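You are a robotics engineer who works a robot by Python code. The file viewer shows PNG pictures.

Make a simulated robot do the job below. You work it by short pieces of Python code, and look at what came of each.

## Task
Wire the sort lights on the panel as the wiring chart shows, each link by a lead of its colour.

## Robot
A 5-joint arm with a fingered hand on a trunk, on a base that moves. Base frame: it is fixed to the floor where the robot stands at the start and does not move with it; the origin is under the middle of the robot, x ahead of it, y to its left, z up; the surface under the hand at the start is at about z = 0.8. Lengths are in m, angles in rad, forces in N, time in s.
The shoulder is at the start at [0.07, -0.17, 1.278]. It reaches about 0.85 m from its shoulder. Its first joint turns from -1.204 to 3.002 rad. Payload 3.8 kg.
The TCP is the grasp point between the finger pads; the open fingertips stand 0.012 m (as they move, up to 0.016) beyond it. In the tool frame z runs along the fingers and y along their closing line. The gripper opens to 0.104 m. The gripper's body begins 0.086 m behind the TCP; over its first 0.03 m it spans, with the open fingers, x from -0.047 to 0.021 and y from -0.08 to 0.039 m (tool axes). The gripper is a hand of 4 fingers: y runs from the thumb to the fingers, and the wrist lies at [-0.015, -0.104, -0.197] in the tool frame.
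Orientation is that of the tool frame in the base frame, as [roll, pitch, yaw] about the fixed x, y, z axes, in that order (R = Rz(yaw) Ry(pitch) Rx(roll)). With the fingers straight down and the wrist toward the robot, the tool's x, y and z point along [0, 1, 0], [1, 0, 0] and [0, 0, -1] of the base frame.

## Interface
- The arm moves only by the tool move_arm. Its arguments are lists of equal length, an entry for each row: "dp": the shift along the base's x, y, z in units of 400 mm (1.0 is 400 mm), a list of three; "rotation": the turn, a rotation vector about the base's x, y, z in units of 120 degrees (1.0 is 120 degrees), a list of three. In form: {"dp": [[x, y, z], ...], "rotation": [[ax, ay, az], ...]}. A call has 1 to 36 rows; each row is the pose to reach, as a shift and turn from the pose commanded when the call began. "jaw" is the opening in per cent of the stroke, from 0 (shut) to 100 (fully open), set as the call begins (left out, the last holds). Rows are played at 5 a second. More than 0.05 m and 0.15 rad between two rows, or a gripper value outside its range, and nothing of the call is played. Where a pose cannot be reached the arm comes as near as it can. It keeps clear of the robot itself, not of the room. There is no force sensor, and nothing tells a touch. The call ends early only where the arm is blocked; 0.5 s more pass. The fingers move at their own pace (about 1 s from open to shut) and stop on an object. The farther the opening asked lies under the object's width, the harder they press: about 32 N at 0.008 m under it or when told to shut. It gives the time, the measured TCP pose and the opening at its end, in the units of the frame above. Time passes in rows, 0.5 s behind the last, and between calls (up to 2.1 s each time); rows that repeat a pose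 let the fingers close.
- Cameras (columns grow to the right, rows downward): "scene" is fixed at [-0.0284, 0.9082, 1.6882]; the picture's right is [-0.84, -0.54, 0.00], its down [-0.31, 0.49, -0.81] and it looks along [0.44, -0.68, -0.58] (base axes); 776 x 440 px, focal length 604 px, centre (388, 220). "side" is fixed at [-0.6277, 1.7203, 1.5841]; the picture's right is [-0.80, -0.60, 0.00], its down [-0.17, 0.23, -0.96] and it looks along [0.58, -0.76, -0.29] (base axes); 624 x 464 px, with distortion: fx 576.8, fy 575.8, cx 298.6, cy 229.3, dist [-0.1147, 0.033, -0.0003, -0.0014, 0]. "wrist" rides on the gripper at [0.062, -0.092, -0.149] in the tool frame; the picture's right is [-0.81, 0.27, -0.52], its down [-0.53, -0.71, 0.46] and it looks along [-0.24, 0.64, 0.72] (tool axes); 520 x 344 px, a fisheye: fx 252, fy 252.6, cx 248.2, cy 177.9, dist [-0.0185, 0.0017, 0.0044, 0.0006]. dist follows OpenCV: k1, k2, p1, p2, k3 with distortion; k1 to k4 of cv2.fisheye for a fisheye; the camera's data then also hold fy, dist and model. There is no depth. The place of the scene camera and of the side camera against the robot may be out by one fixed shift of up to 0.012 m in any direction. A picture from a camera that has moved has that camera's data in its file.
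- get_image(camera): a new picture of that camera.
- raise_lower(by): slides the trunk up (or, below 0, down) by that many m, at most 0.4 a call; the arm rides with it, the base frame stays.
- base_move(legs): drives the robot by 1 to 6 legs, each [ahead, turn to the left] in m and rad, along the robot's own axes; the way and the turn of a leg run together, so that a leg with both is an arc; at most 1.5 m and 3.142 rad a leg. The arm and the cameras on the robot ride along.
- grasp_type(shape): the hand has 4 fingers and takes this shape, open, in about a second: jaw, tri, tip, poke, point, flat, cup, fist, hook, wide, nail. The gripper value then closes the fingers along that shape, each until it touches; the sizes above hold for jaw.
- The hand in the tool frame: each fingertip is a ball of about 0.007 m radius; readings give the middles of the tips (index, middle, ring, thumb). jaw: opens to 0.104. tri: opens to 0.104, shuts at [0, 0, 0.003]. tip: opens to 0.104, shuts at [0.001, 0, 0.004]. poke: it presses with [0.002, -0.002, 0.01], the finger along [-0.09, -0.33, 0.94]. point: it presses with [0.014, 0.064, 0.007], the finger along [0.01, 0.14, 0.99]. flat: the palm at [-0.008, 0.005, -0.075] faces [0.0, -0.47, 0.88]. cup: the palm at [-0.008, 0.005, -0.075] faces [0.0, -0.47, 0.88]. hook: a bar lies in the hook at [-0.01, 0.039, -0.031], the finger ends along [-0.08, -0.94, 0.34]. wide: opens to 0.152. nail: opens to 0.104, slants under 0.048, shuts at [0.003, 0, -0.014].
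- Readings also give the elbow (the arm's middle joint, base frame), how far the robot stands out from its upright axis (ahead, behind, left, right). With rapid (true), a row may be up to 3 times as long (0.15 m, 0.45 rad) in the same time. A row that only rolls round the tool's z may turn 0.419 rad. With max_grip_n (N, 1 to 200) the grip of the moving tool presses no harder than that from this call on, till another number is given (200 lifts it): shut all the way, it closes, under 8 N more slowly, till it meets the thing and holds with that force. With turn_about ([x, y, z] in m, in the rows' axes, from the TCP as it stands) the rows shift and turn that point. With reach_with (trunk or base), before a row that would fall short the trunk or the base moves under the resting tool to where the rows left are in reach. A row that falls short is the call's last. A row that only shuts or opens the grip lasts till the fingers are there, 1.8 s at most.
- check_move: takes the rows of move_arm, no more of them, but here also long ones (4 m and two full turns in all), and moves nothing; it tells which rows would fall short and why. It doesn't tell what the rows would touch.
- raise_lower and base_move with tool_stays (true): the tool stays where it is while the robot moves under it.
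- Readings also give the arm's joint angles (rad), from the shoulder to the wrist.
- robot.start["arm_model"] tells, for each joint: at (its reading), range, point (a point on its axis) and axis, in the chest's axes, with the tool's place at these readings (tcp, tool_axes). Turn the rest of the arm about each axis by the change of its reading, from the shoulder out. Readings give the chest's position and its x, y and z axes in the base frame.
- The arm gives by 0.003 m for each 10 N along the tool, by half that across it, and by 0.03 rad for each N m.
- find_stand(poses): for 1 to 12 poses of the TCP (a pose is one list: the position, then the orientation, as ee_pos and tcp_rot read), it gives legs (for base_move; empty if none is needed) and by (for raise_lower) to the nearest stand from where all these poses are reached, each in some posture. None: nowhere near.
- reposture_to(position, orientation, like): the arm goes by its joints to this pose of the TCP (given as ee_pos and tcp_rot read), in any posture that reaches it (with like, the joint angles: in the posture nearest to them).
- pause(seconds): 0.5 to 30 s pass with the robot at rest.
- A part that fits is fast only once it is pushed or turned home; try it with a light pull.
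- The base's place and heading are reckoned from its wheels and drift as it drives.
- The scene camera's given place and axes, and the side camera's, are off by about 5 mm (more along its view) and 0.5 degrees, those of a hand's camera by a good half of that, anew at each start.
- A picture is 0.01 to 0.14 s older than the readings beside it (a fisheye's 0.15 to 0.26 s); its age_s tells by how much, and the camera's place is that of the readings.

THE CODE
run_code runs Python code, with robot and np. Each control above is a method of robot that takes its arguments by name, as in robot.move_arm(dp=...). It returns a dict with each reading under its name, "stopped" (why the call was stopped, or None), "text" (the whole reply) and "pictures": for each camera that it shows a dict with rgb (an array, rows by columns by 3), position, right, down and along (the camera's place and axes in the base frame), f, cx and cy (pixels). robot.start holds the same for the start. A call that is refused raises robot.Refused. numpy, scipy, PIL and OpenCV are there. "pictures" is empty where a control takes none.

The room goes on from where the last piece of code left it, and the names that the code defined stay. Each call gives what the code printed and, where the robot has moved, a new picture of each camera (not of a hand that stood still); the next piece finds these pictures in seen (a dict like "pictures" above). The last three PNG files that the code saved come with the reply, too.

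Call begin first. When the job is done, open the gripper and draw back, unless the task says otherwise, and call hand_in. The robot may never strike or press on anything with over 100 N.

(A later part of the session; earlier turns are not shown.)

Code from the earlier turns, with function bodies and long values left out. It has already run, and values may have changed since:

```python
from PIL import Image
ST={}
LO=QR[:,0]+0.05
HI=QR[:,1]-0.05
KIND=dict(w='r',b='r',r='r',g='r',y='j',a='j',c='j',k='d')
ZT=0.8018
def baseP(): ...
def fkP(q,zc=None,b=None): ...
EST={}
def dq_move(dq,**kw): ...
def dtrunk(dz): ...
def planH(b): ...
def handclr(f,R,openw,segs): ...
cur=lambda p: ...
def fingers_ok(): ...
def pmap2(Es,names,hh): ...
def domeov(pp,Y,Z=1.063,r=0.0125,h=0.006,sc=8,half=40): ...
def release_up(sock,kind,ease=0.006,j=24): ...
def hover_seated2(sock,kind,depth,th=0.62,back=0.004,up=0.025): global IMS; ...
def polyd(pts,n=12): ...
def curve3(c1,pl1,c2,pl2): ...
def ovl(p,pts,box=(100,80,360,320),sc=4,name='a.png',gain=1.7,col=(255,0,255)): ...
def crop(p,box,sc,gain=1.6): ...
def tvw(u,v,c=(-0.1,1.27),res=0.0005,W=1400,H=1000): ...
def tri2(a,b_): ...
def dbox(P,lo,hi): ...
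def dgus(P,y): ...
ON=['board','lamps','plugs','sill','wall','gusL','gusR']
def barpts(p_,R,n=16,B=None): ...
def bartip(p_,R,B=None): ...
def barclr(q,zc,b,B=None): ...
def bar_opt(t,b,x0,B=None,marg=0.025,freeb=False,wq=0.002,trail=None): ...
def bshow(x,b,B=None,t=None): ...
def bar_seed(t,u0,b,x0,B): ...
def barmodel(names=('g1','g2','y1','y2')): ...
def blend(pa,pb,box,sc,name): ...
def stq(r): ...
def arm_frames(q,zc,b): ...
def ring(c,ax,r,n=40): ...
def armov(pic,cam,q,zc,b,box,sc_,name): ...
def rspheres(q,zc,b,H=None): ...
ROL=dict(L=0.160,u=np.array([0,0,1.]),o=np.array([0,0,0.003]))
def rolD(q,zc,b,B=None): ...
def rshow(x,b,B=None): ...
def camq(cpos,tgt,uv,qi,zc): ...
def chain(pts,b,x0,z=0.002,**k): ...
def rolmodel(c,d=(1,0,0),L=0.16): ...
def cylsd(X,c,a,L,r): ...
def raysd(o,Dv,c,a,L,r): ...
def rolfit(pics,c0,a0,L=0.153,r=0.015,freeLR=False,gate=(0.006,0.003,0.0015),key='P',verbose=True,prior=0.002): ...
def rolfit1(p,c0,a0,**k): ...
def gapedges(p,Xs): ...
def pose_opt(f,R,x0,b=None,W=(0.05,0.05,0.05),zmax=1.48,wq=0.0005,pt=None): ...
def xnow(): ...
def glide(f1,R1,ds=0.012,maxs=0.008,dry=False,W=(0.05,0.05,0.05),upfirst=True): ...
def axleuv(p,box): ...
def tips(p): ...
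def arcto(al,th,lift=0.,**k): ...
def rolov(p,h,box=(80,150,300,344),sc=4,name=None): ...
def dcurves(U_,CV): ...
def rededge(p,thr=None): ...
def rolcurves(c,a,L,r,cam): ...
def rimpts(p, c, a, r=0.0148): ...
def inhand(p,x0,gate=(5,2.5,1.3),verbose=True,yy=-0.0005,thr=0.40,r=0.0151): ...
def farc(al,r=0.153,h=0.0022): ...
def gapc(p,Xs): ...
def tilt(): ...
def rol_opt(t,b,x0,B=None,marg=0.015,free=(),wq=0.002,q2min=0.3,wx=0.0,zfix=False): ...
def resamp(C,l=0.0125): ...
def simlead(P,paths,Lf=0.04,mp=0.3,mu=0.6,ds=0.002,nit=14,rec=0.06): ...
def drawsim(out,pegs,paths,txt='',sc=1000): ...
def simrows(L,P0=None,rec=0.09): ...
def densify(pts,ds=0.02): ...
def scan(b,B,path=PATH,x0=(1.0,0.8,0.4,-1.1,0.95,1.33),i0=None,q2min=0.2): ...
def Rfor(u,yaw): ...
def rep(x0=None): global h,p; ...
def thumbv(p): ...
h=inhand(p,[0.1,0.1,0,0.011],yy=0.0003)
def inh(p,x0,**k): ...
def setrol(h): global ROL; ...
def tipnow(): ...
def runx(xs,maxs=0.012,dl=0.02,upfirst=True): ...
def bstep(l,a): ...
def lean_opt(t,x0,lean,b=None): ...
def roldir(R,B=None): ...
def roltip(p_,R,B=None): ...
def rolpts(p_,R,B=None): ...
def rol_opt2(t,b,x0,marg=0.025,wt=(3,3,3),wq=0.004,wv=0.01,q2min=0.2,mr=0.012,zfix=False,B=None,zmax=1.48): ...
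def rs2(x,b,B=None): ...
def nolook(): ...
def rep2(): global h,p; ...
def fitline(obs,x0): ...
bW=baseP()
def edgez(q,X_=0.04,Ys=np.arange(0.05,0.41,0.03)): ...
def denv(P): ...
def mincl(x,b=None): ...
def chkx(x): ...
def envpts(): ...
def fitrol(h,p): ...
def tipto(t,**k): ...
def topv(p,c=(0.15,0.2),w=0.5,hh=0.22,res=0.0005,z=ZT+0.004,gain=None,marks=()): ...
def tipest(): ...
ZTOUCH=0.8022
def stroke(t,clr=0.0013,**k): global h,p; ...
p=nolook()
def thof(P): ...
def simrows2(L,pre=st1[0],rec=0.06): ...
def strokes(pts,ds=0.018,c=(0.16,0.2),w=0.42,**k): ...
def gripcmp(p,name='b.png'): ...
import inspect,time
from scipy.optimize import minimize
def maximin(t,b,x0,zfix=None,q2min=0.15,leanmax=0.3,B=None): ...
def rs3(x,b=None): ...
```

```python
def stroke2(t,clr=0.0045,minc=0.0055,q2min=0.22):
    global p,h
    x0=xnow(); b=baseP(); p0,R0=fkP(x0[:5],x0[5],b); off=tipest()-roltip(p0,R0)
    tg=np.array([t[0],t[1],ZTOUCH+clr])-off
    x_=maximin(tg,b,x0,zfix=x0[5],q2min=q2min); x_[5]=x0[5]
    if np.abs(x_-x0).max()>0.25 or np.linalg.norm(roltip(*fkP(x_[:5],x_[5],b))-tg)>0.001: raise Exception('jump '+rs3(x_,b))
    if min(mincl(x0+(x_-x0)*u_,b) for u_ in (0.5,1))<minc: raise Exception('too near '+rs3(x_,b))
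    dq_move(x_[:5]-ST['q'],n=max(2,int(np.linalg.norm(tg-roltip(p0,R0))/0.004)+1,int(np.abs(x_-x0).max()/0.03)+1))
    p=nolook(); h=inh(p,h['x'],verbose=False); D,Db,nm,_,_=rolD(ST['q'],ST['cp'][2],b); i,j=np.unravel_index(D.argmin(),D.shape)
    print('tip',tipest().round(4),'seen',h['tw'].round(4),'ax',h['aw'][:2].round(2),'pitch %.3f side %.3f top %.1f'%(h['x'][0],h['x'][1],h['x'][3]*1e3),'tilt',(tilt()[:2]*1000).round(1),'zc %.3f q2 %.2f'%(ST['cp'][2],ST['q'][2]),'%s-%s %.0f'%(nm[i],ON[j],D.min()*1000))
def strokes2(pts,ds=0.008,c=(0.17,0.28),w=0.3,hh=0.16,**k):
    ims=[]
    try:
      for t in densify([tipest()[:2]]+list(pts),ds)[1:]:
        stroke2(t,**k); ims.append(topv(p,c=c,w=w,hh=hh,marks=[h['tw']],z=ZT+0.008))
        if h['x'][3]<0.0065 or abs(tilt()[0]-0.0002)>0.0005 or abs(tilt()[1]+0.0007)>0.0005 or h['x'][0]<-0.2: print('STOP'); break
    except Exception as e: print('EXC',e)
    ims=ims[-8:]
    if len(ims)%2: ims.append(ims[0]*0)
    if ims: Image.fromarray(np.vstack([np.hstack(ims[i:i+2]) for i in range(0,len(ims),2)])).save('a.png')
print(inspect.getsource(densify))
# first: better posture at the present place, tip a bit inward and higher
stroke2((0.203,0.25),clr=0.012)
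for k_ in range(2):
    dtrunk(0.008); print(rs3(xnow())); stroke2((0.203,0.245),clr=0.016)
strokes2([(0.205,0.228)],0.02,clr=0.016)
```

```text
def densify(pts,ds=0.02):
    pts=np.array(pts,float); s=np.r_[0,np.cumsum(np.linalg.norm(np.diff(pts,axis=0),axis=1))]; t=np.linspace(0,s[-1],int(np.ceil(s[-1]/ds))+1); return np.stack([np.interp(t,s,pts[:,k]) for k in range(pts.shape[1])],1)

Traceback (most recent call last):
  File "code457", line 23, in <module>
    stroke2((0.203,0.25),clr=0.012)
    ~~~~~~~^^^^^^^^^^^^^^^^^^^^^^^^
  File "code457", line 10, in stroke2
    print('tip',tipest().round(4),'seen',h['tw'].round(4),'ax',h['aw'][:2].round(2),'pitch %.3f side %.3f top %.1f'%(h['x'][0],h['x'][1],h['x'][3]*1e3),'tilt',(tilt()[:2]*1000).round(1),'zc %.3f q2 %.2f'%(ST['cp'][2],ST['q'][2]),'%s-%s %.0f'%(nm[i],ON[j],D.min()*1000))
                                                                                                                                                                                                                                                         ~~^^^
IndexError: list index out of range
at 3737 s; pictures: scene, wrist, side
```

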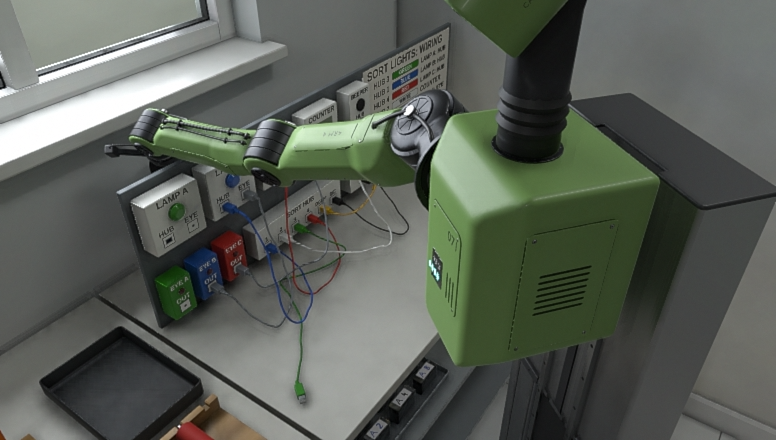

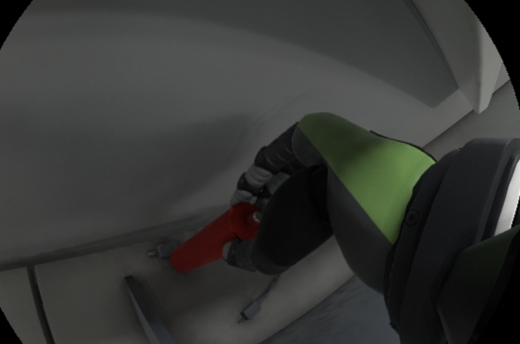

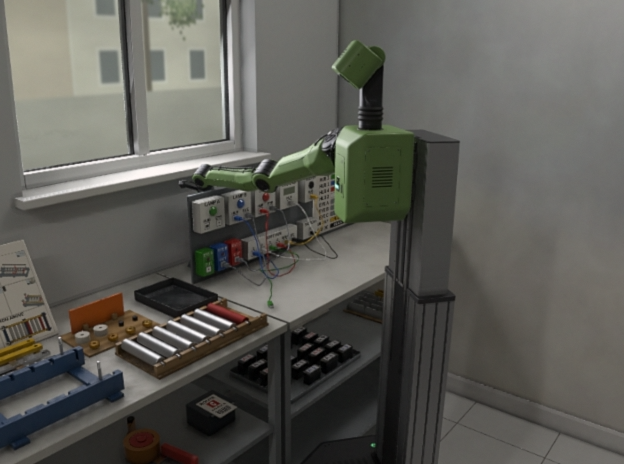

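```python
def stroke2(t,clr=0.0045,minc=0.0055,q2min=0.22):
    global p,h
    x0=xnow(); b=baseP(); p0,R0=fkP(x0[:5],x0[5],b); off=tipest()-roltip(p0,R0)
    tg=np.array([t[0],t[1],ZTOUCH+clr])-off
    x_=maximin(tg,b,x0,zfix=x0[5],q2min=q2min); x_[5]=x0[5]
    if np.abs(x_-x0).max()>0.25 or np.linalg.norm(roltip(*fkP(x_[:5],x_[5],b))-tg)>0.001: raise Exception('jump '+rs3(x_,b))
    if min(mincl(x0+(x_-x0)*u_,b) for u_ in (0.5,1))<minc: raise Exception('too near '+rs3(x_,b))
    dq_move(x_[:5]-ST['q'],n=max(2,int(np.linalg.norm(tg-roltip(p0,R0))/0.004)+1,int(np.abs(x_-x0).max()/0.03)+1))
    p=nolook(); h=inh(p,h['x'],verbose=False); D,Db,nm,_,_=rolD(ST['q'],ST['cp'][2],b); i,j=np.unravel_index(D.argmin(),D.shape)
    print('tip',tipest().round(4),'seen',h['tw'].round(4),'ax',h['aw'][:2].round(2),'pitch %.3f side %.3f top %.1f'%(h['x'][0],h['x'][1],h['x'][3]*1e3),'tilt',(tilt()[:2]*1000).round(1),'zc %.3f q2 %.2f'%(ST['cp'][2],ST['q'][2]),'%s-%s %.0f'%(nm[j],ON[i],D.min()*1000))
print(rs3(xnow()),tipest(),h['tw'],h['x'],tilt())
for k_ in range(2):
    dtrunk(0.007); print(rs3(xnow())); stroke2((0.203,0.24),clr=0.016)
strokes2([(0.205,0.226)],0.02,clr=0.016)
```

```text
q [ 0.83  0.87  0.52 -1.18  1.1 ] zc 1.324 tip [0.203 0.251 0.815] ax [0.06 0.05] | cam-sill 14 pip-wall 14 fore-board 14 [0.2031 0.2502 0.8143] [0.1999 0.2491 0.8139] [ 0.014  -0.0068 -0.0009  0.0098 -0.0001] [ 0.0002 -0.0007  1.    ]
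q [ 0.83  0.87  0.53 -1.19  1.1 ] zc 1.329 tip [0.203 0.251 0.822] ax [0.06 0.05] | cam-sill 10 pip-wall 15 fore-board 21
tip [0.2032 0.2398 0.818 ] seen [0.1996 0.2401 0.8178] ax [0.05 0.03] pitch 0.022 side -0.015 top 10.1 tilt [ 0.2 -0.7] zc 1.329 q2 0.55 fore-board 15
q [ 0.8   0.87  0.55 -1.18  1.1 ] zc 1.337 tip [0.203 0.24  0.825] ax [0.07 0.03] | cam-sill 13 pip-wall 15 fore-board 21
tip [0.2029 0.24   0.818 ] seen [0.1981 0.2397 0.8172] ax [0.04 0.03] pitch 0.008 side -0.018 top 9.5 tilt [ 0.2 -0.6] zc 1.337 q2 0.53 fore-board 15
tip [0.2048 0.2264 0.8177] seen [0.1999 0.2263 0.8169] ax [0.04 0.03] pitch 0.009 side -0.020 top 9.5 tilt [ 0.2 -0.7] zc 1.337 q2 0.49 pip-wall 15
at 3744 s; pictures: scene, wrist, side, a.png
```

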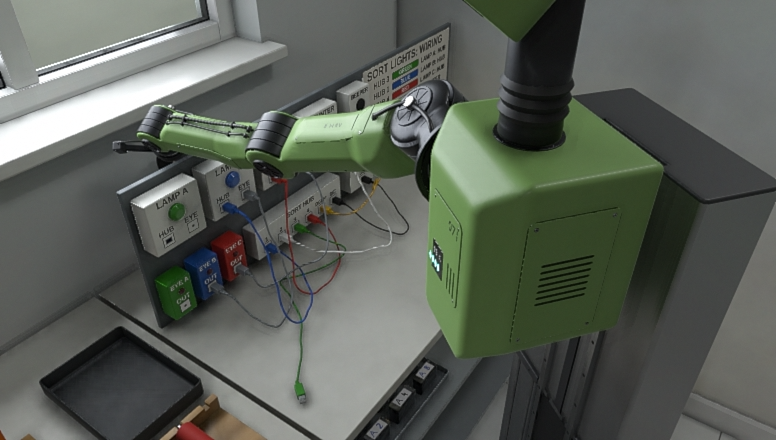

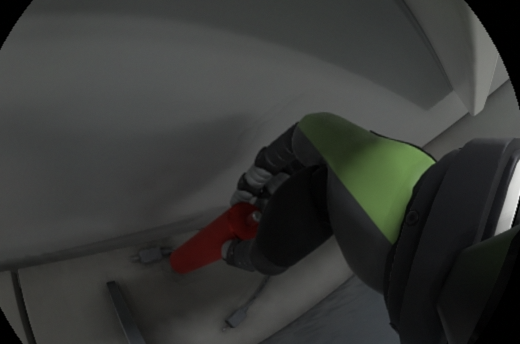

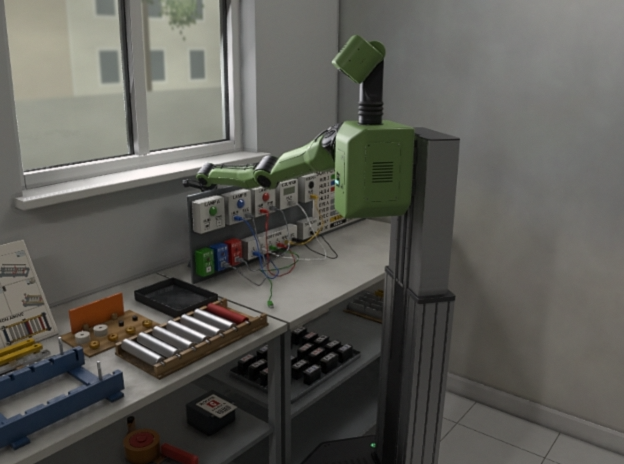

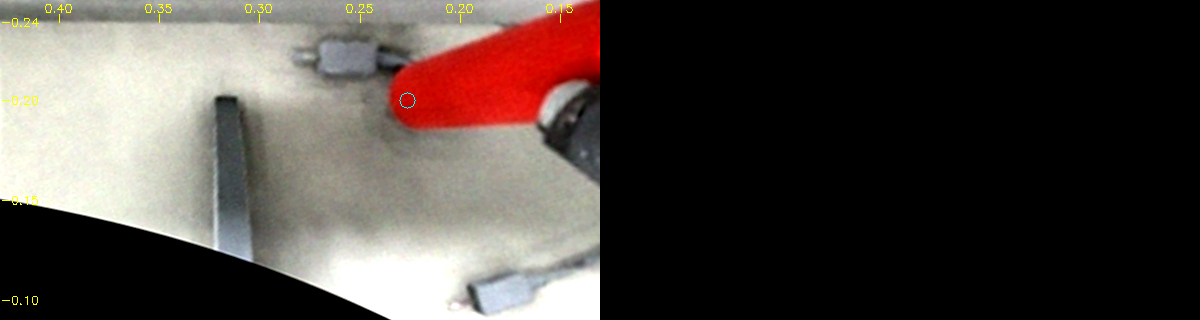

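```python
def upd_rol():
    # refit the roller's rest pose in the hand from the last picture
    R=EST['tR']; g=-R[2]; a_=h['a']
    ROL['p0']=(a_[0]-ROL['k']*g[0])/(1-ROL['k']); ROL['s0']=(a_[1]-0.03*g[1])/0.97
    d_=roldir(R); e_=h['tip']-(ROL['o']+ROL['L']*d_); ROL['o']=ROL['o']+np.array([e_[0],e_[1],0])
print(ROL); upd_rol(); print(ROL); print(tipest(),h['tw'])
strokes2([(0.218,0.226),(0.231,0.228)],0.011,clr=0.016)
```

```text
{'L': 0.1555, 'u': array([0.0873, 0.0497, 0.9949]), 'o': array([-0.0005, -0.0012,  0.0035]), 'p0': np.float64(0.05327463299958932), 's0': np.float64(0.003111416749201601), 'k': 0.22}
{'L': 0.1555, 'u': array([0.0873, 0.0497, 0.9949]), 'o': array([-0.0004, -0.0012,  0.0035]), 'p0': np.float64(0.022623802432938576), 's0': np.float64(-0.019667717169071765), 'k': 0.22}
[0.1998 0.2263 0.8175] [0.1999 0.2263 0.8169]
tip [0.2102 0.2258 0.8183] seen [0.2129 0.2271 0.8183] ax [0.1  0.05] pitch 0.021 side -0.015 top 9.7 tilt [ 0.3 -0.6] zc 1.337 q2 0.52 fore-board 13
tip [0.2209 0.2265 0.8181] seen [0.224  0.2283 0.8186] ax [0.12 0.07] pitch 0.009 side -0.016 top 10.1 tilt [ 0.2 -0.7] zc 1.337 q2 0.50 pip-wall 9
tip [0.2307 0.2279 0.818 ] seen [0.2329 0.2289 0.8179] ax [0.15 0.08] pitch -0.006 side -0.017 top 9.5 tilt [ 0.2 -0.7] zc 1.337 q2 0.49 fore-board 7
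at 3748 s; pictures: scene, wrist, side, a.png
```

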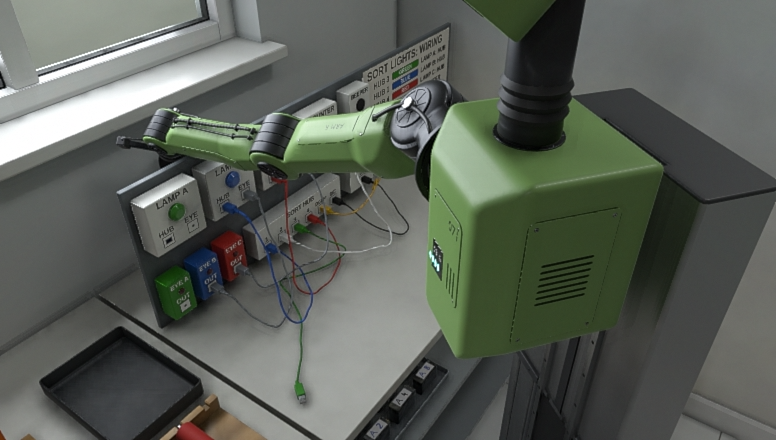

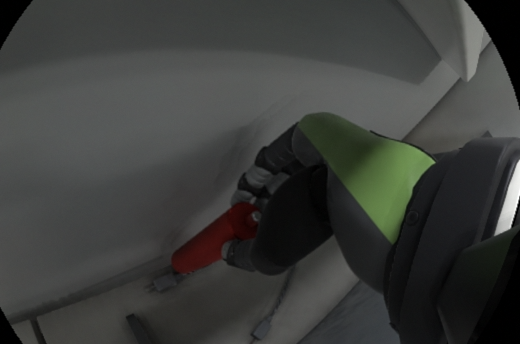

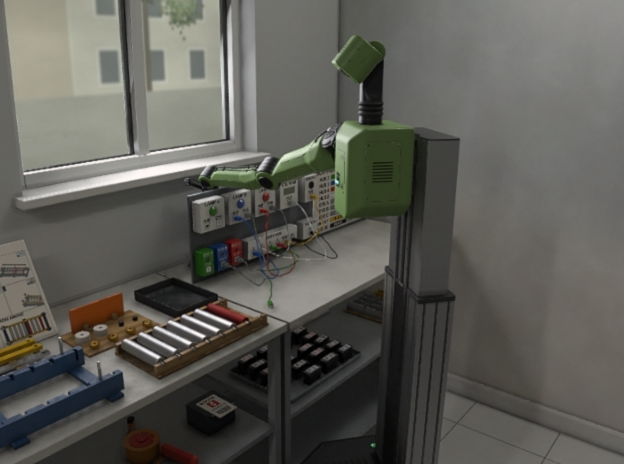

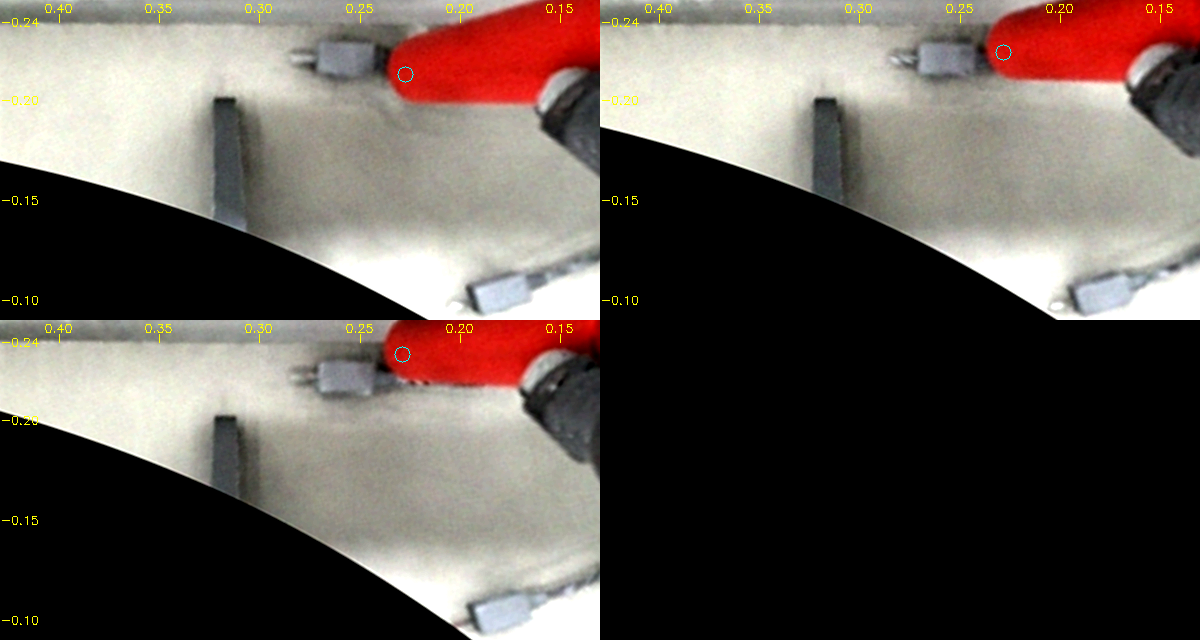

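```python
upd_rol()
stroke2((0.231,0.229),clr=0.011); stroke2((0.230,0.230),clr=0.007)
strokes2([(0.2255,0.234),(0.2245,0.244),(0.223,0.256)],0.006,clr=0.007)
```

```text
tip [0.231  0.2289 0.8132] seen [0.2307 0.2296 0.8137] ax [0.14 0.11] pitch -0.008 side -0.021 top 10.5 tilt [ 0.2 -0.6] zc 1.337 q2 0.40 pip-wall 7
tip [0.2303 0.2296 0.8092] seen [0.23   0.2297 0.8089] ax [0.13 0.12] pitch -0.012 side -0.017 top 9.8 tilt [ 0.2 -0.6] zc 1.339 q2 0.30 pip-wall 7
tip [0.2263 0.2336 0.8091] seen [0.2258 0.2335 0.809 ] ax [0.12 0.12] pitch -0.008 side -0.017 top 10.0 tilt [ 0.3 -0.6] zc 1.339 q2 0.33 cam-sill 8
tip [0.2252 0.2387 0.8095] seen [0.225  0.2382 0.809 ] ax [0.12 0.11] pitch -0.008 side -0.013 top 9.7 tilt [ 0.2 -0.7] zc 1.339 q2 0.35 cam-sill 8
tip [0.2244 0.245  0.809 ] seen [0.2235 0.2439 0.8083] ax [0.11 0.11] pitch -0.013 side -0.013 top 9.6 tilt [ 0.2 -0.7] zc 1.339 q2 0.36 fore-board 7
tip [0.2236 0.2502 0.8091] seen [0.2221 0.2484 0.8084] ax [0.11 0.11] pitch -0.019 side -0.012 top 9.7 tilt [ 0.3 -0.6] zc 1.339 q2 0.36 pip-wall 8
tip [0.2232 0.2562 0.8092] seen [0.2212 0.2522 0.8085] ax [0.1 0.1] pitch -0.033 side -0.004 top 9.9 tilt [ 0.2 -0.7] zc 1.339 q2 0.38 cam-sill 8
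at 3758 s; pictures: scene, wrist, side, a.png
```

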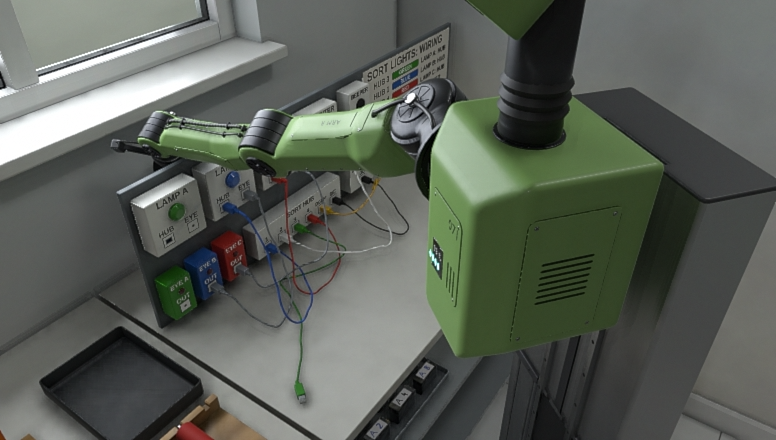

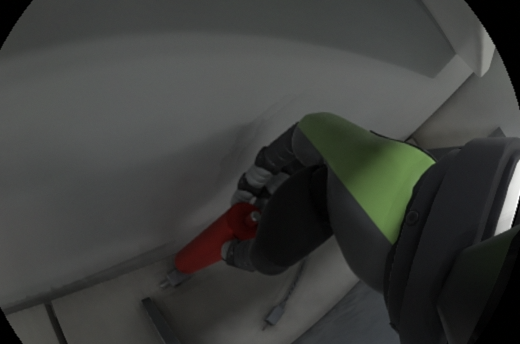

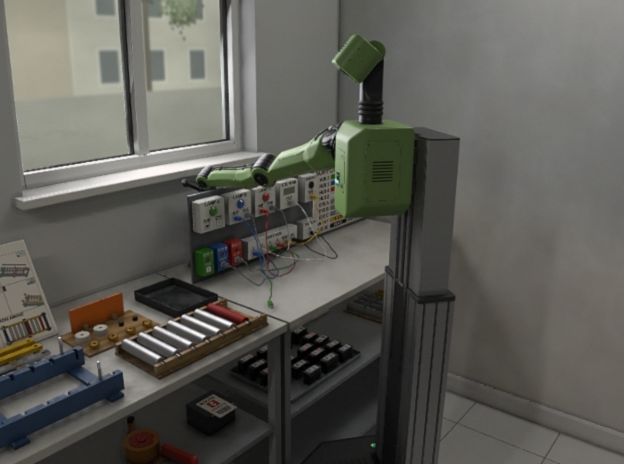

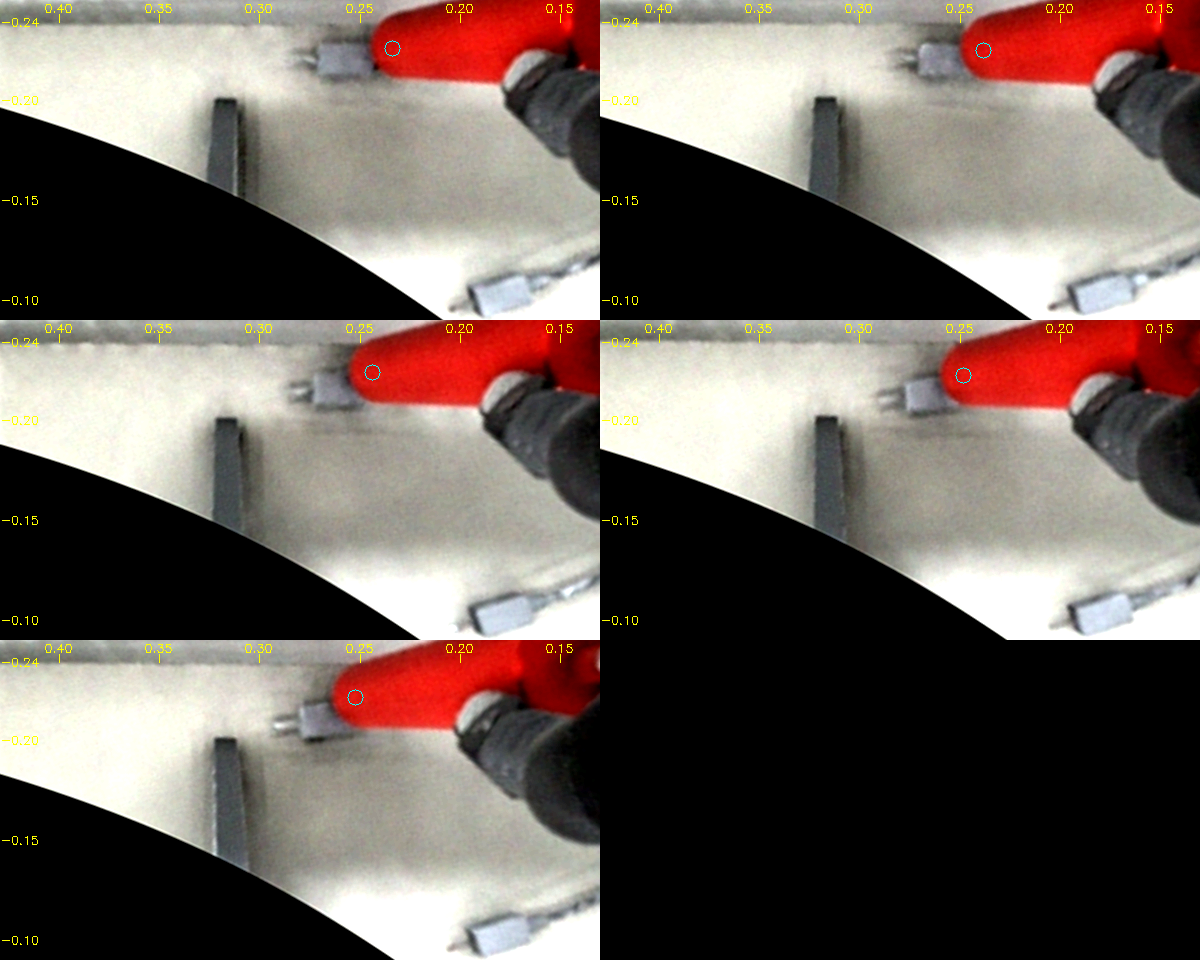

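```python
stroke2((0.224,0.248),clr=0.007); stroke2((0.222,0.240),clr=0.012); stroke2((0.216,0.232),clr=0.018); stroke2((0.208,0.222),clr=0.018)
Image.fromarray(topv(p,c=(0.19,0.27),w=0.22,hh=0.12,res=0.0002,marks=[h['tw']],z=ZT+0.008)).save('a.png')
print(KIND)
import types
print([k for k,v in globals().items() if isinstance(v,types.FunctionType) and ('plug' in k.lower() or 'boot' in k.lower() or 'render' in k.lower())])
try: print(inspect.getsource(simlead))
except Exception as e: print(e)
```

```text
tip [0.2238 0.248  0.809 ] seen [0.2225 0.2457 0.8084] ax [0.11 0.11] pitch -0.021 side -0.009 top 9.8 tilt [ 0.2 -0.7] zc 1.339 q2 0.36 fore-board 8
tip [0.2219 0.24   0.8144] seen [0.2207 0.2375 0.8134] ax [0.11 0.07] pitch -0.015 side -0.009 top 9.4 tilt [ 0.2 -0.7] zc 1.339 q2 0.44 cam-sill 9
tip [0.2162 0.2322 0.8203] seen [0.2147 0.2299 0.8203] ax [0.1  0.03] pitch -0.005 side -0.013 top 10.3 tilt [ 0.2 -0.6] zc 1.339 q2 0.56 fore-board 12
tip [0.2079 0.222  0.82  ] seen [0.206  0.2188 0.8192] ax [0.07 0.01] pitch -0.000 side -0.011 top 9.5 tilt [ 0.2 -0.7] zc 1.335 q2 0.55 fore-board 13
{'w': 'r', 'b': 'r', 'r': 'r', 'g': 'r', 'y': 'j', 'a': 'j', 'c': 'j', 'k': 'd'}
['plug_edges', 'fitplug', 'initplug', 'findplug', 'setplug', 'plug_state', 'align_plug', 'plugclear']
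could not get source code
at 3764 s; pictures: scene, wrist, side, a.png
```

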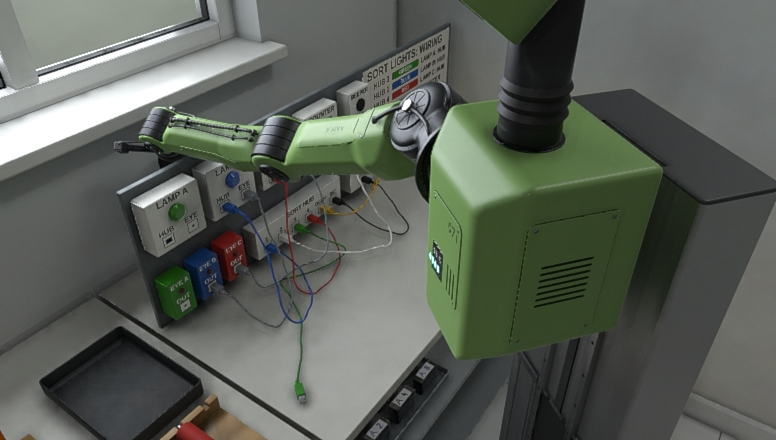

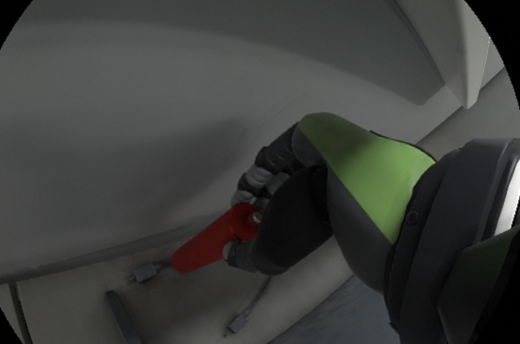

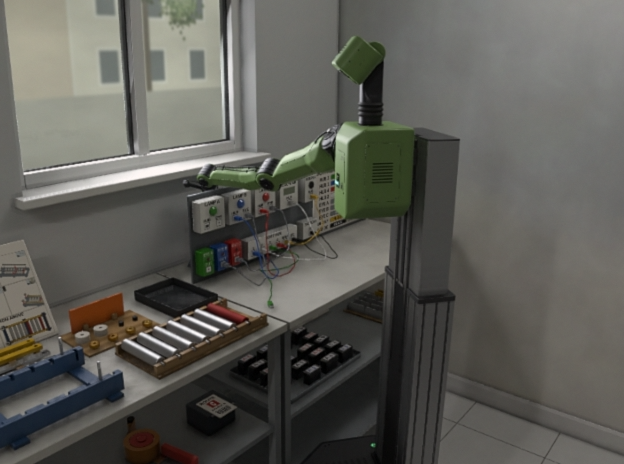

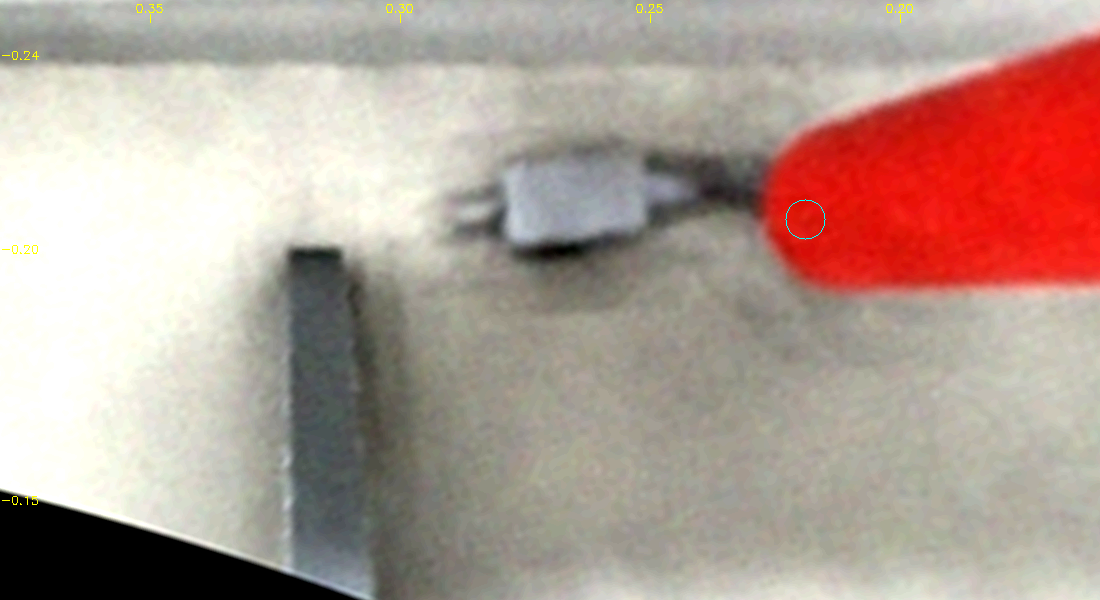

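```python
upd_rol()
stroke2((0.201,0.236),clr=0.014); stroke2((0.2005,0.241),clr=0.007); upd_rol()
strokes2([(0.2055,0.2445),(0.207,0.250),(0.2115,0.268)],0.005,clr=0.007)
```

```text
tip [0.2012 0.2356 0.816 ] seen [0.2017 0.2363 0.8157] ax [0.05 0.03] pitch 0.007 side -0.011 top 9.7 tilt [ 0.2 -0.7] zc 1.335 q2 0.52 fore-board 14
tip [0.2005 0.2408 0.8094] seen [0.2004 0.2414 0.8092] ax [0.04 0.07] pitch -0.002 side -0.012 top 9.8 tilt [ 0.2 -0.7] zc 1.335 q2 0.41 cam-sill 13
tip [0.204  0.2438 0.8091] seen [0.205  0.2435 0.8086] ax [0.05 0.07] pitch -0.003 side -0.006 top 9.6 tilt [ 0.2 -0.7] zc 1.335 q2 0.41 pip-wall 12
tip [0.2058 0.2473 0.8089] seen [0.2068 0.2469 0.8086] ax [0.06 0.07] pitch -0.006 side -0.005 top 9.7 tilt [ 0.2 -0.6] zc 1.340 q2 0.41 fore-board 12
tip [0.2073 0.2509 0.8091] seen [0.2073 0.2498 0.8085] ax [0.06 0.08] pitch -0.016 side -0.006 top 9.5 tilt [ 0.2 -0.6] zc 1.340 q2 0.40 fore-board 12
tip [0.208  0.2553 0.8091] seen [0.2077 0.2534 0.8085] ax [0.06 0.08] pitch -0.023 side -0.004 top 9.6 tilt [ 0.2 -0.7] zc 1.340 q2 0.39 cam-sill 12
tip [0.2093 0.2595 0.8093] seen [0.21   0.2591 0.8088] ax [0.07 0.09] pitch -0.014 side -0.007 top 9.5 tilt [ 0.2 -0.7] zc 1.340 q2 0.40 cam-sill 11
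tip [0.2103 0.2639 0.8092] seen [0.2108 0.2631 0.8086] ax [0.07 0.09] pitch -0.018 side -0.005 top 9.5 tilt [ 0.2 -0.7] zc 1.340 q2 0.41 fore-board 11
tip [0.2113 0.2682 0.8092] seen [0.2113 0.2663 0.8082] ax [0.07 0.1 ] pitch -0.027 side -0.002 top 9.3 tilt [ 0.2 -0.6] zc 1.340 q2 0.39 pip-wall 11
at 3777 s; pictures: scene, wrist, side, a.png
```

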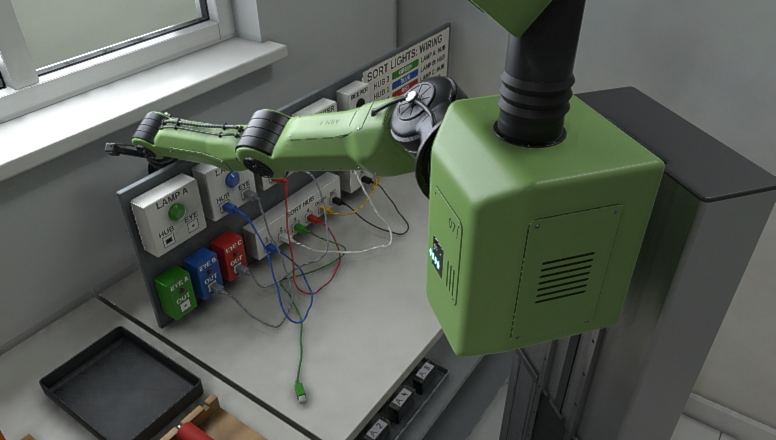

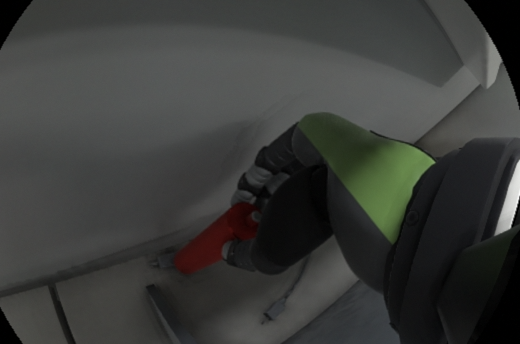

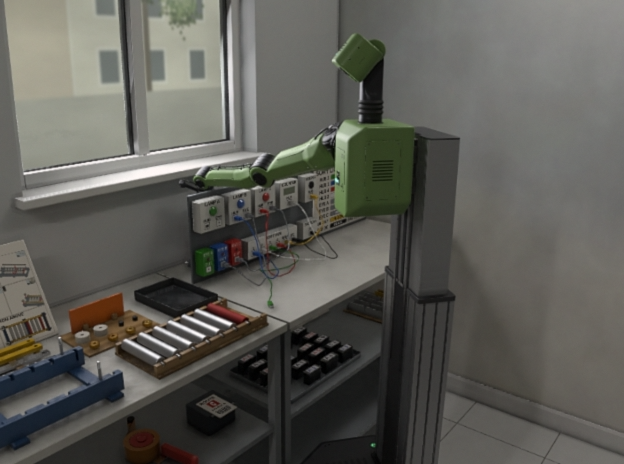

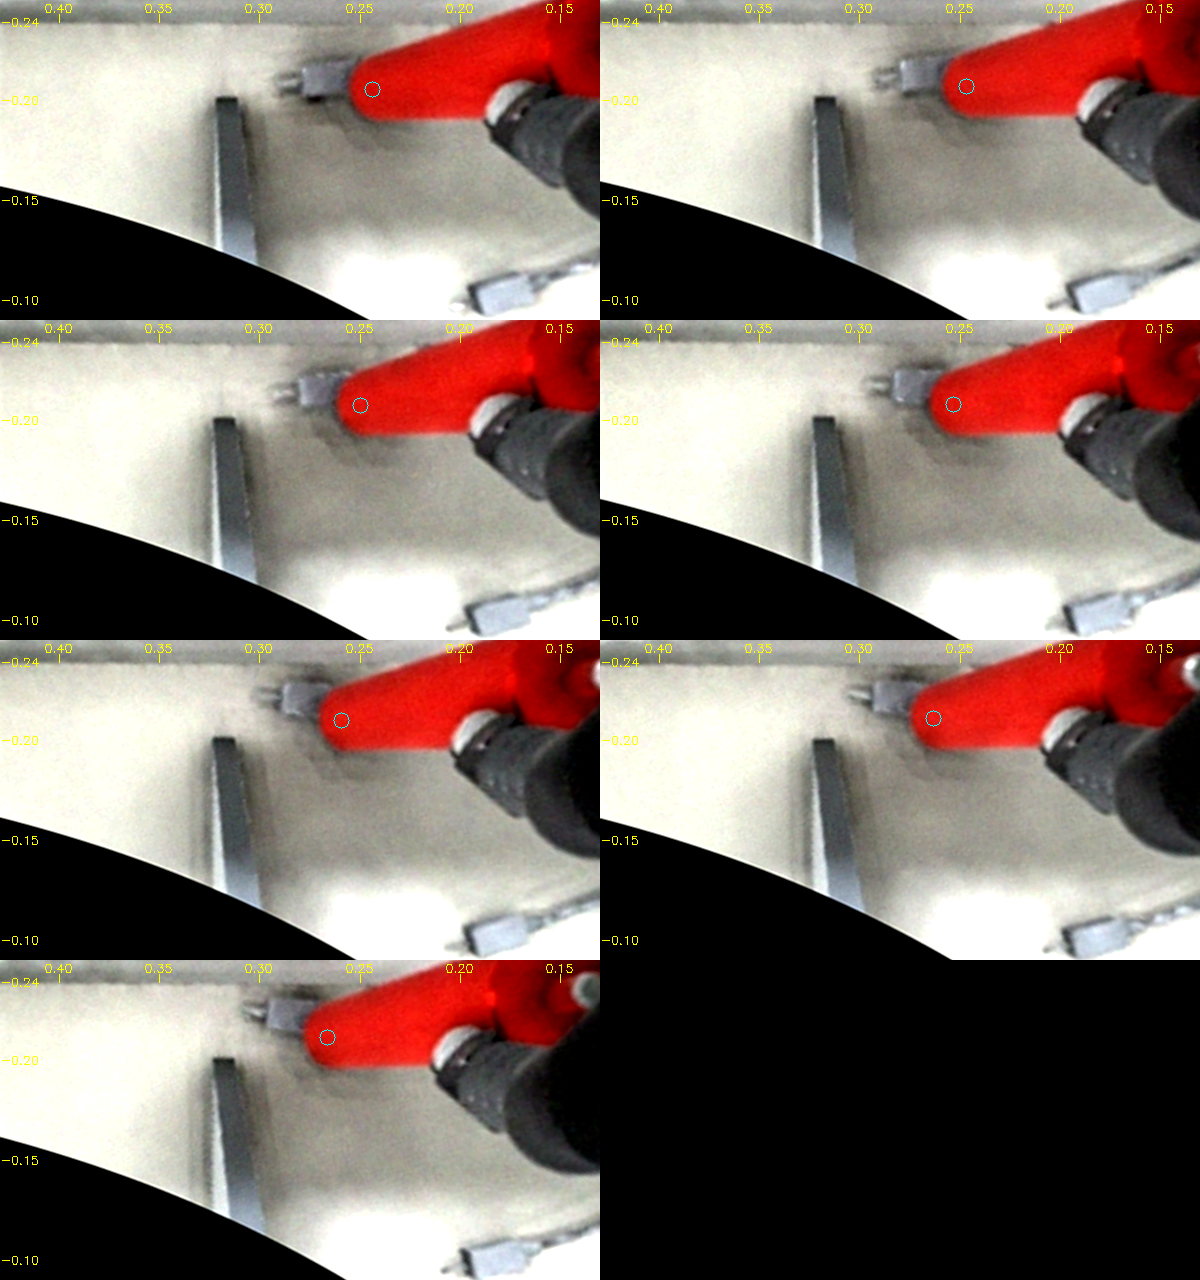

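```python
strokes2([(0.2135,0.284)],0.004,clr=0.007,c=(0.17,0.30))
```

```text
tip [0.212  0.2722 0.8089] seen [0.2123 0.2707 0.8083] ax [0.08 0.1 ] pitch -0.025 side -0.003 top 9.5 tilt [ 0.2 -0.7] zc 1.340 q2 0.40 pip-wall 10
tip [0.2123 0.2767 0.809 ] seen [0.2126 0.2752 0.8083] ax [0.08 0.11] pitch -0.027 side -0.003 top 9.5 tilt [ 0.2 -0.7] zc 1.340 q2 0.40 cam-sill 10
tip [0.2128 0.28   0.809 ] seen [0.2138 0.2802 0.8088] ax [0.08 0.12] pitch -0.016 side -0.007 top 9.7 tilt [ 0.3 -0.6] zc 1.340 q2 0.39 cam-sill 11
tip [0.2135 0.2839 0.8092] seen [0.2146 0.2836 0.8084] ax [0.08 0.12] pitch -0.019 side -0.005 top 9.3 tilt [ 0.3 -0.6] zc 1.340 q2 0.40 pip-wall 10
at 3783 s; pictures: scene, wrist, side, a.png
```

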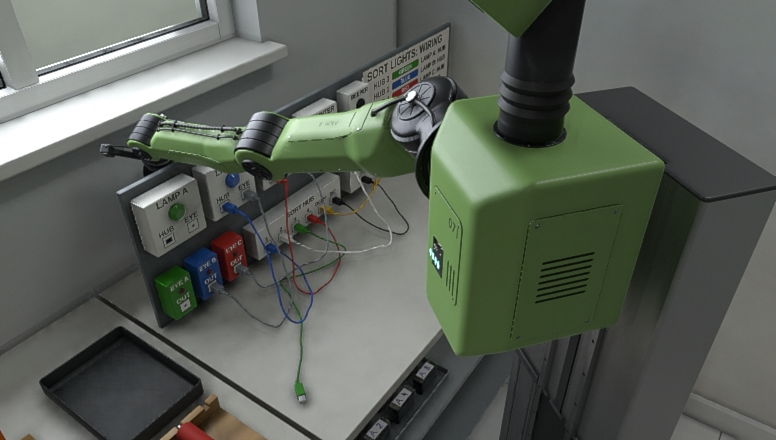

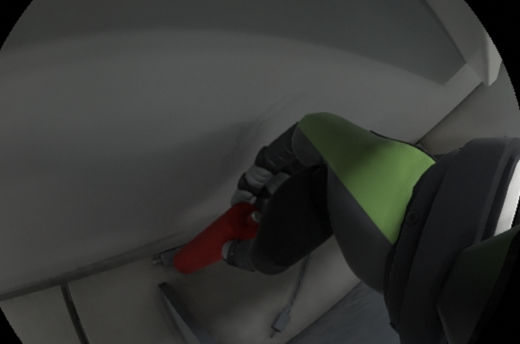

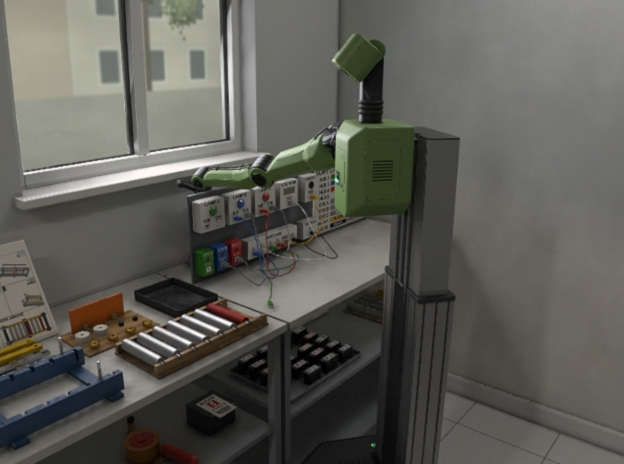

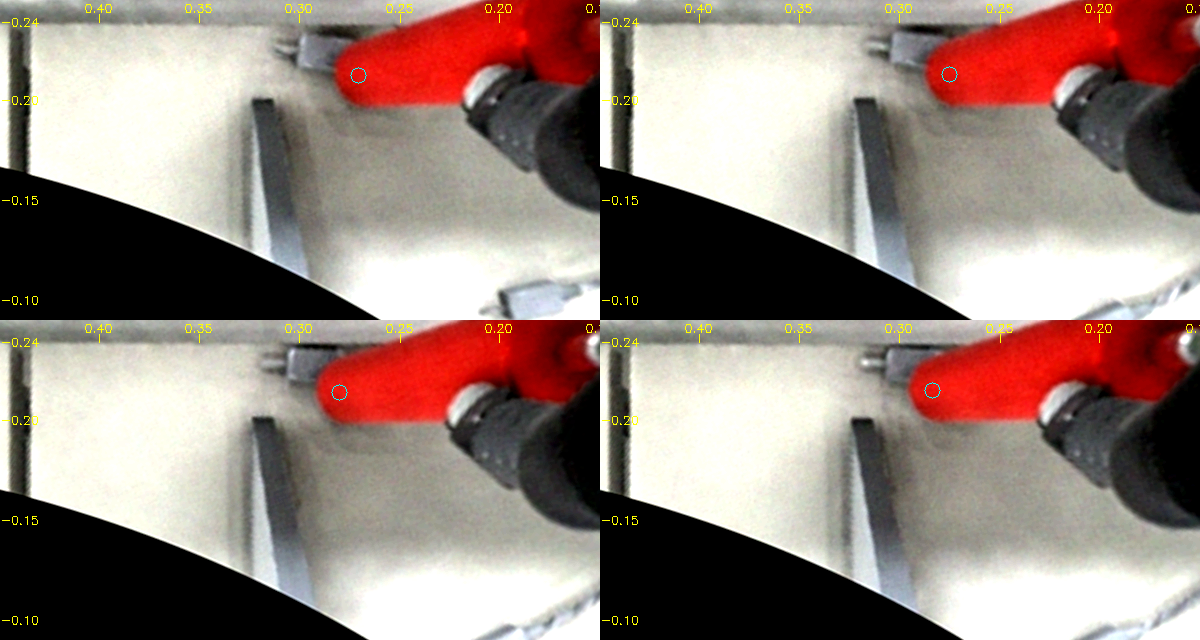

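```python
stroke2((0.210,0.280),clr=0.008); stroke2((0.209,0.268),clr=0.013); stroke2((0.212,0.256),clr=0.017); upd_rol()
Image.fromarray(topv(p,c=(0.17,0.27),w=0.26,hh=0.2,res=0.00025,marks=[h['tw']],z=ZT+0.008)).save('a.png')
```

```text
tip [0.2099 0.2797 0.8098] seen [0.2111 0.2795 0.8093] ax [0.08 0.11] pitch -0.013 side -0.005 top 9.5 tilt [ 0.3 -0.6] zc 1.340 q2 0.43 fore-board 10
tip [0.209  0.2678 0.8152] seen [0.209  0.2681 0.815 ] ax [0.07 0.08] pitch -0.011 side -0.014 top 9.7 tilt [ 0.2 -0.6] zc 1.340 q2 0.47 cam-sill 11
tip [0.2125 0.2562 0.8189] seen [0.2117 0.2549 0.8189] ax [0.08 0.05] pitch -0.023 side -0.010 top 10.2 tilt [ 0.2 -0.7] zc 1.340 q2 0.55 fore-board 12
at 3788 s; pictures: scene, wrist, side, a.png
```

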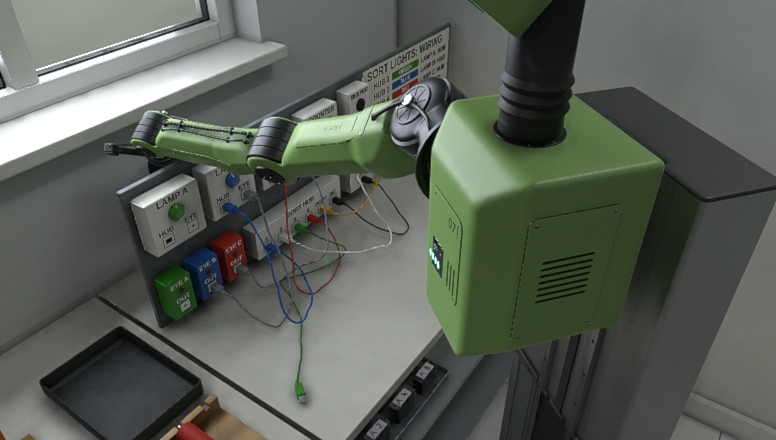

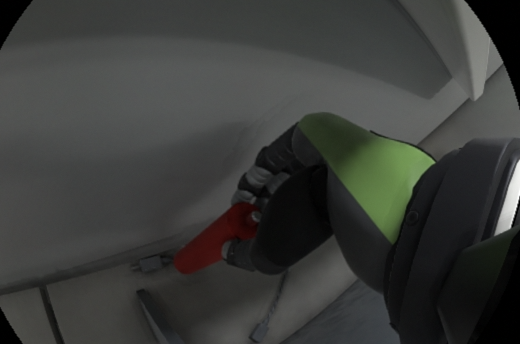

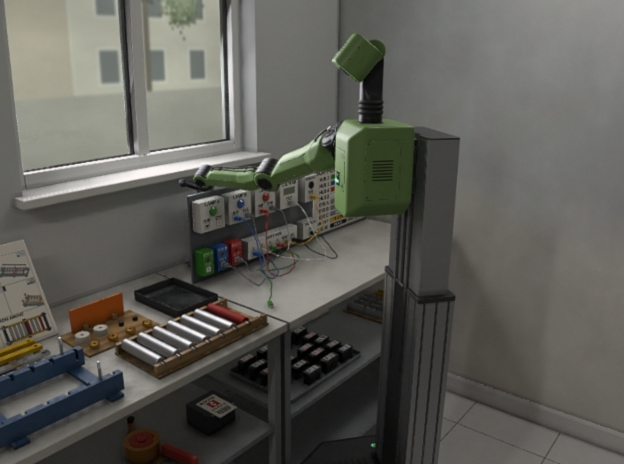

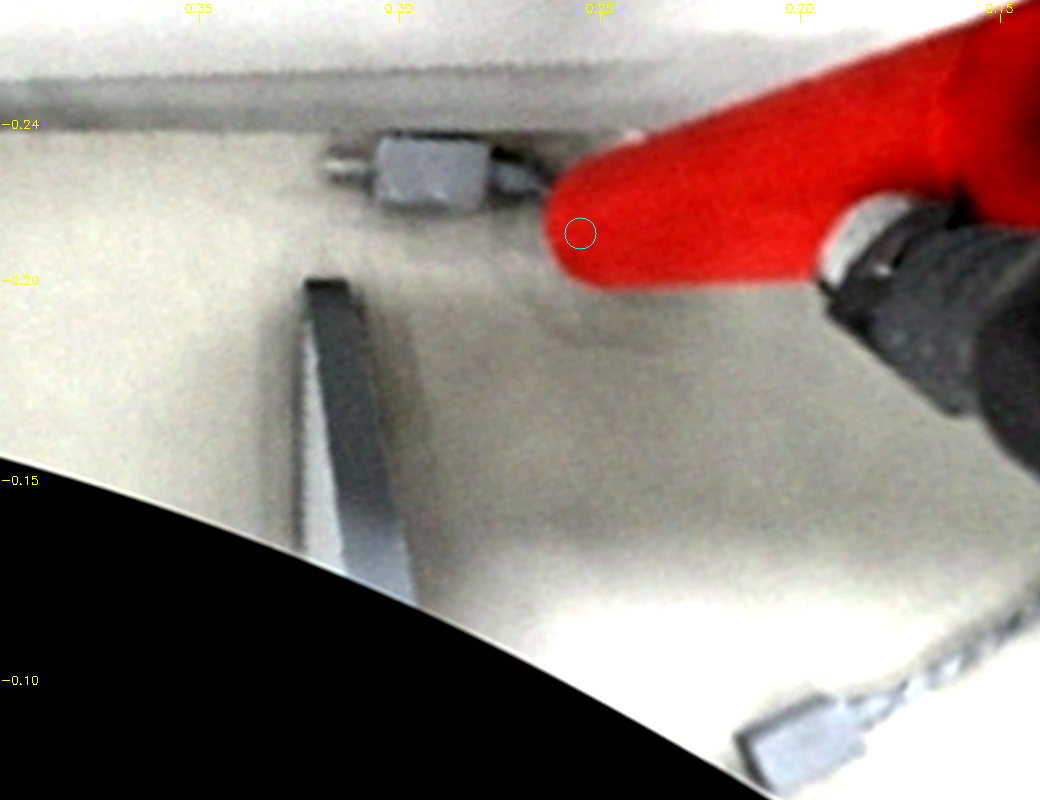

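```python
stroke2((0.222,0.262),clr=0.017); stroke2((0.230,0.266),clr=0.015); upd_rol(); stroke2((0.2325,0.268),clr=0.0088); upd_rol()
strokes2([(0.2305,0.272),(0.229,0.278),(0.2255,0.294)],0.0045,clr=0.0088,c=(0.18,0.31))
```

```text
tip [0.2222 0.2621 0.8191] seen [0.2221 0.2629 0.8191] ax [0.11 0.08] pitch -0.032 side -0.014 top 10.0 tilt [ 0.2 -0.7] zc 1.340 q2 0.54 fore-board 10
tip [0.2298 0.266  0.8171] seen [0.2293 0.2667 0.8173] ax [0.13 0.1 ] pitch -0.044 side -0.015 top 10.2 tilt [ 0.3 -0.6] zc 1.340 q2 0.49 cam-sill 7
DQ: None row 5 (row 5: the arm is stretched; short by 0.004 m and 0.0 rad)
tip [0.2325 0.2681 0.8115] seen [0.2323 0.2681 0.8118] ax [0.13 0.14] pitch -0.050 side -0.015 top 10.3 tilt [ 0.2 -0.7] zc 1.340 q2 0.39 cam-sill 6
tip [0.2306 0.2718 0.8113] seen [0.2307 0.2711 0.8114] ax [0.13 0.13] pitch -0.052 side -0.011 top 10.2 tilt [ 0.3 -0.6] zc 1.343 q2 0.41 cam-sill 7
tip [0.229  0.2761 0.8112] seen [0.2301 0.2772 0.8109] ax [0.13 0.14] pitch -0.040 side -0.016 top 9.5 tilt [ 0.2 -0.7] zc 1.343 q2 0.41 pip-wall 7
tip [0.2281 0.2805 0.8112] seen [0.229  0.2816 0.8111] ax [0.13 0.14] pitch -0.039 side -0.017 top 9.7 tilt [ 0.3 -0.6] zc 1.343 q2 0.43 fore-board 7
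tip [0.2275 0.2854 0.8112] seen [0.2292 0.2878 0.8109] ax [0.13 0.16] pitch -0.029 side -0.020 top 9.2 tilt [ 0.3 -0.6] zc 1.343 q2 0.40 pip-wall 7
tip [0.2262 0.2896 0.8112] seen [0.2277 0.2918 0.811 ] ax [0.13 0.16] pitch -0.031 side -0.019 top 9.4 tilt [ 0.3 -0.6] zc 1.343 q2 0.42 fore-board 7
tip [0.2255 0.294  0.811 ] seen [0.2258 0.2937 0.8096] ax [0.11 0.14] pitch -0.049 side -0.011 top 8.7 tilt [ 0.3 -0.6] zc 1.343 q2 0.40 cam-sill 7
at 3802 s; pictures: scene, wrist, side, a.png
```

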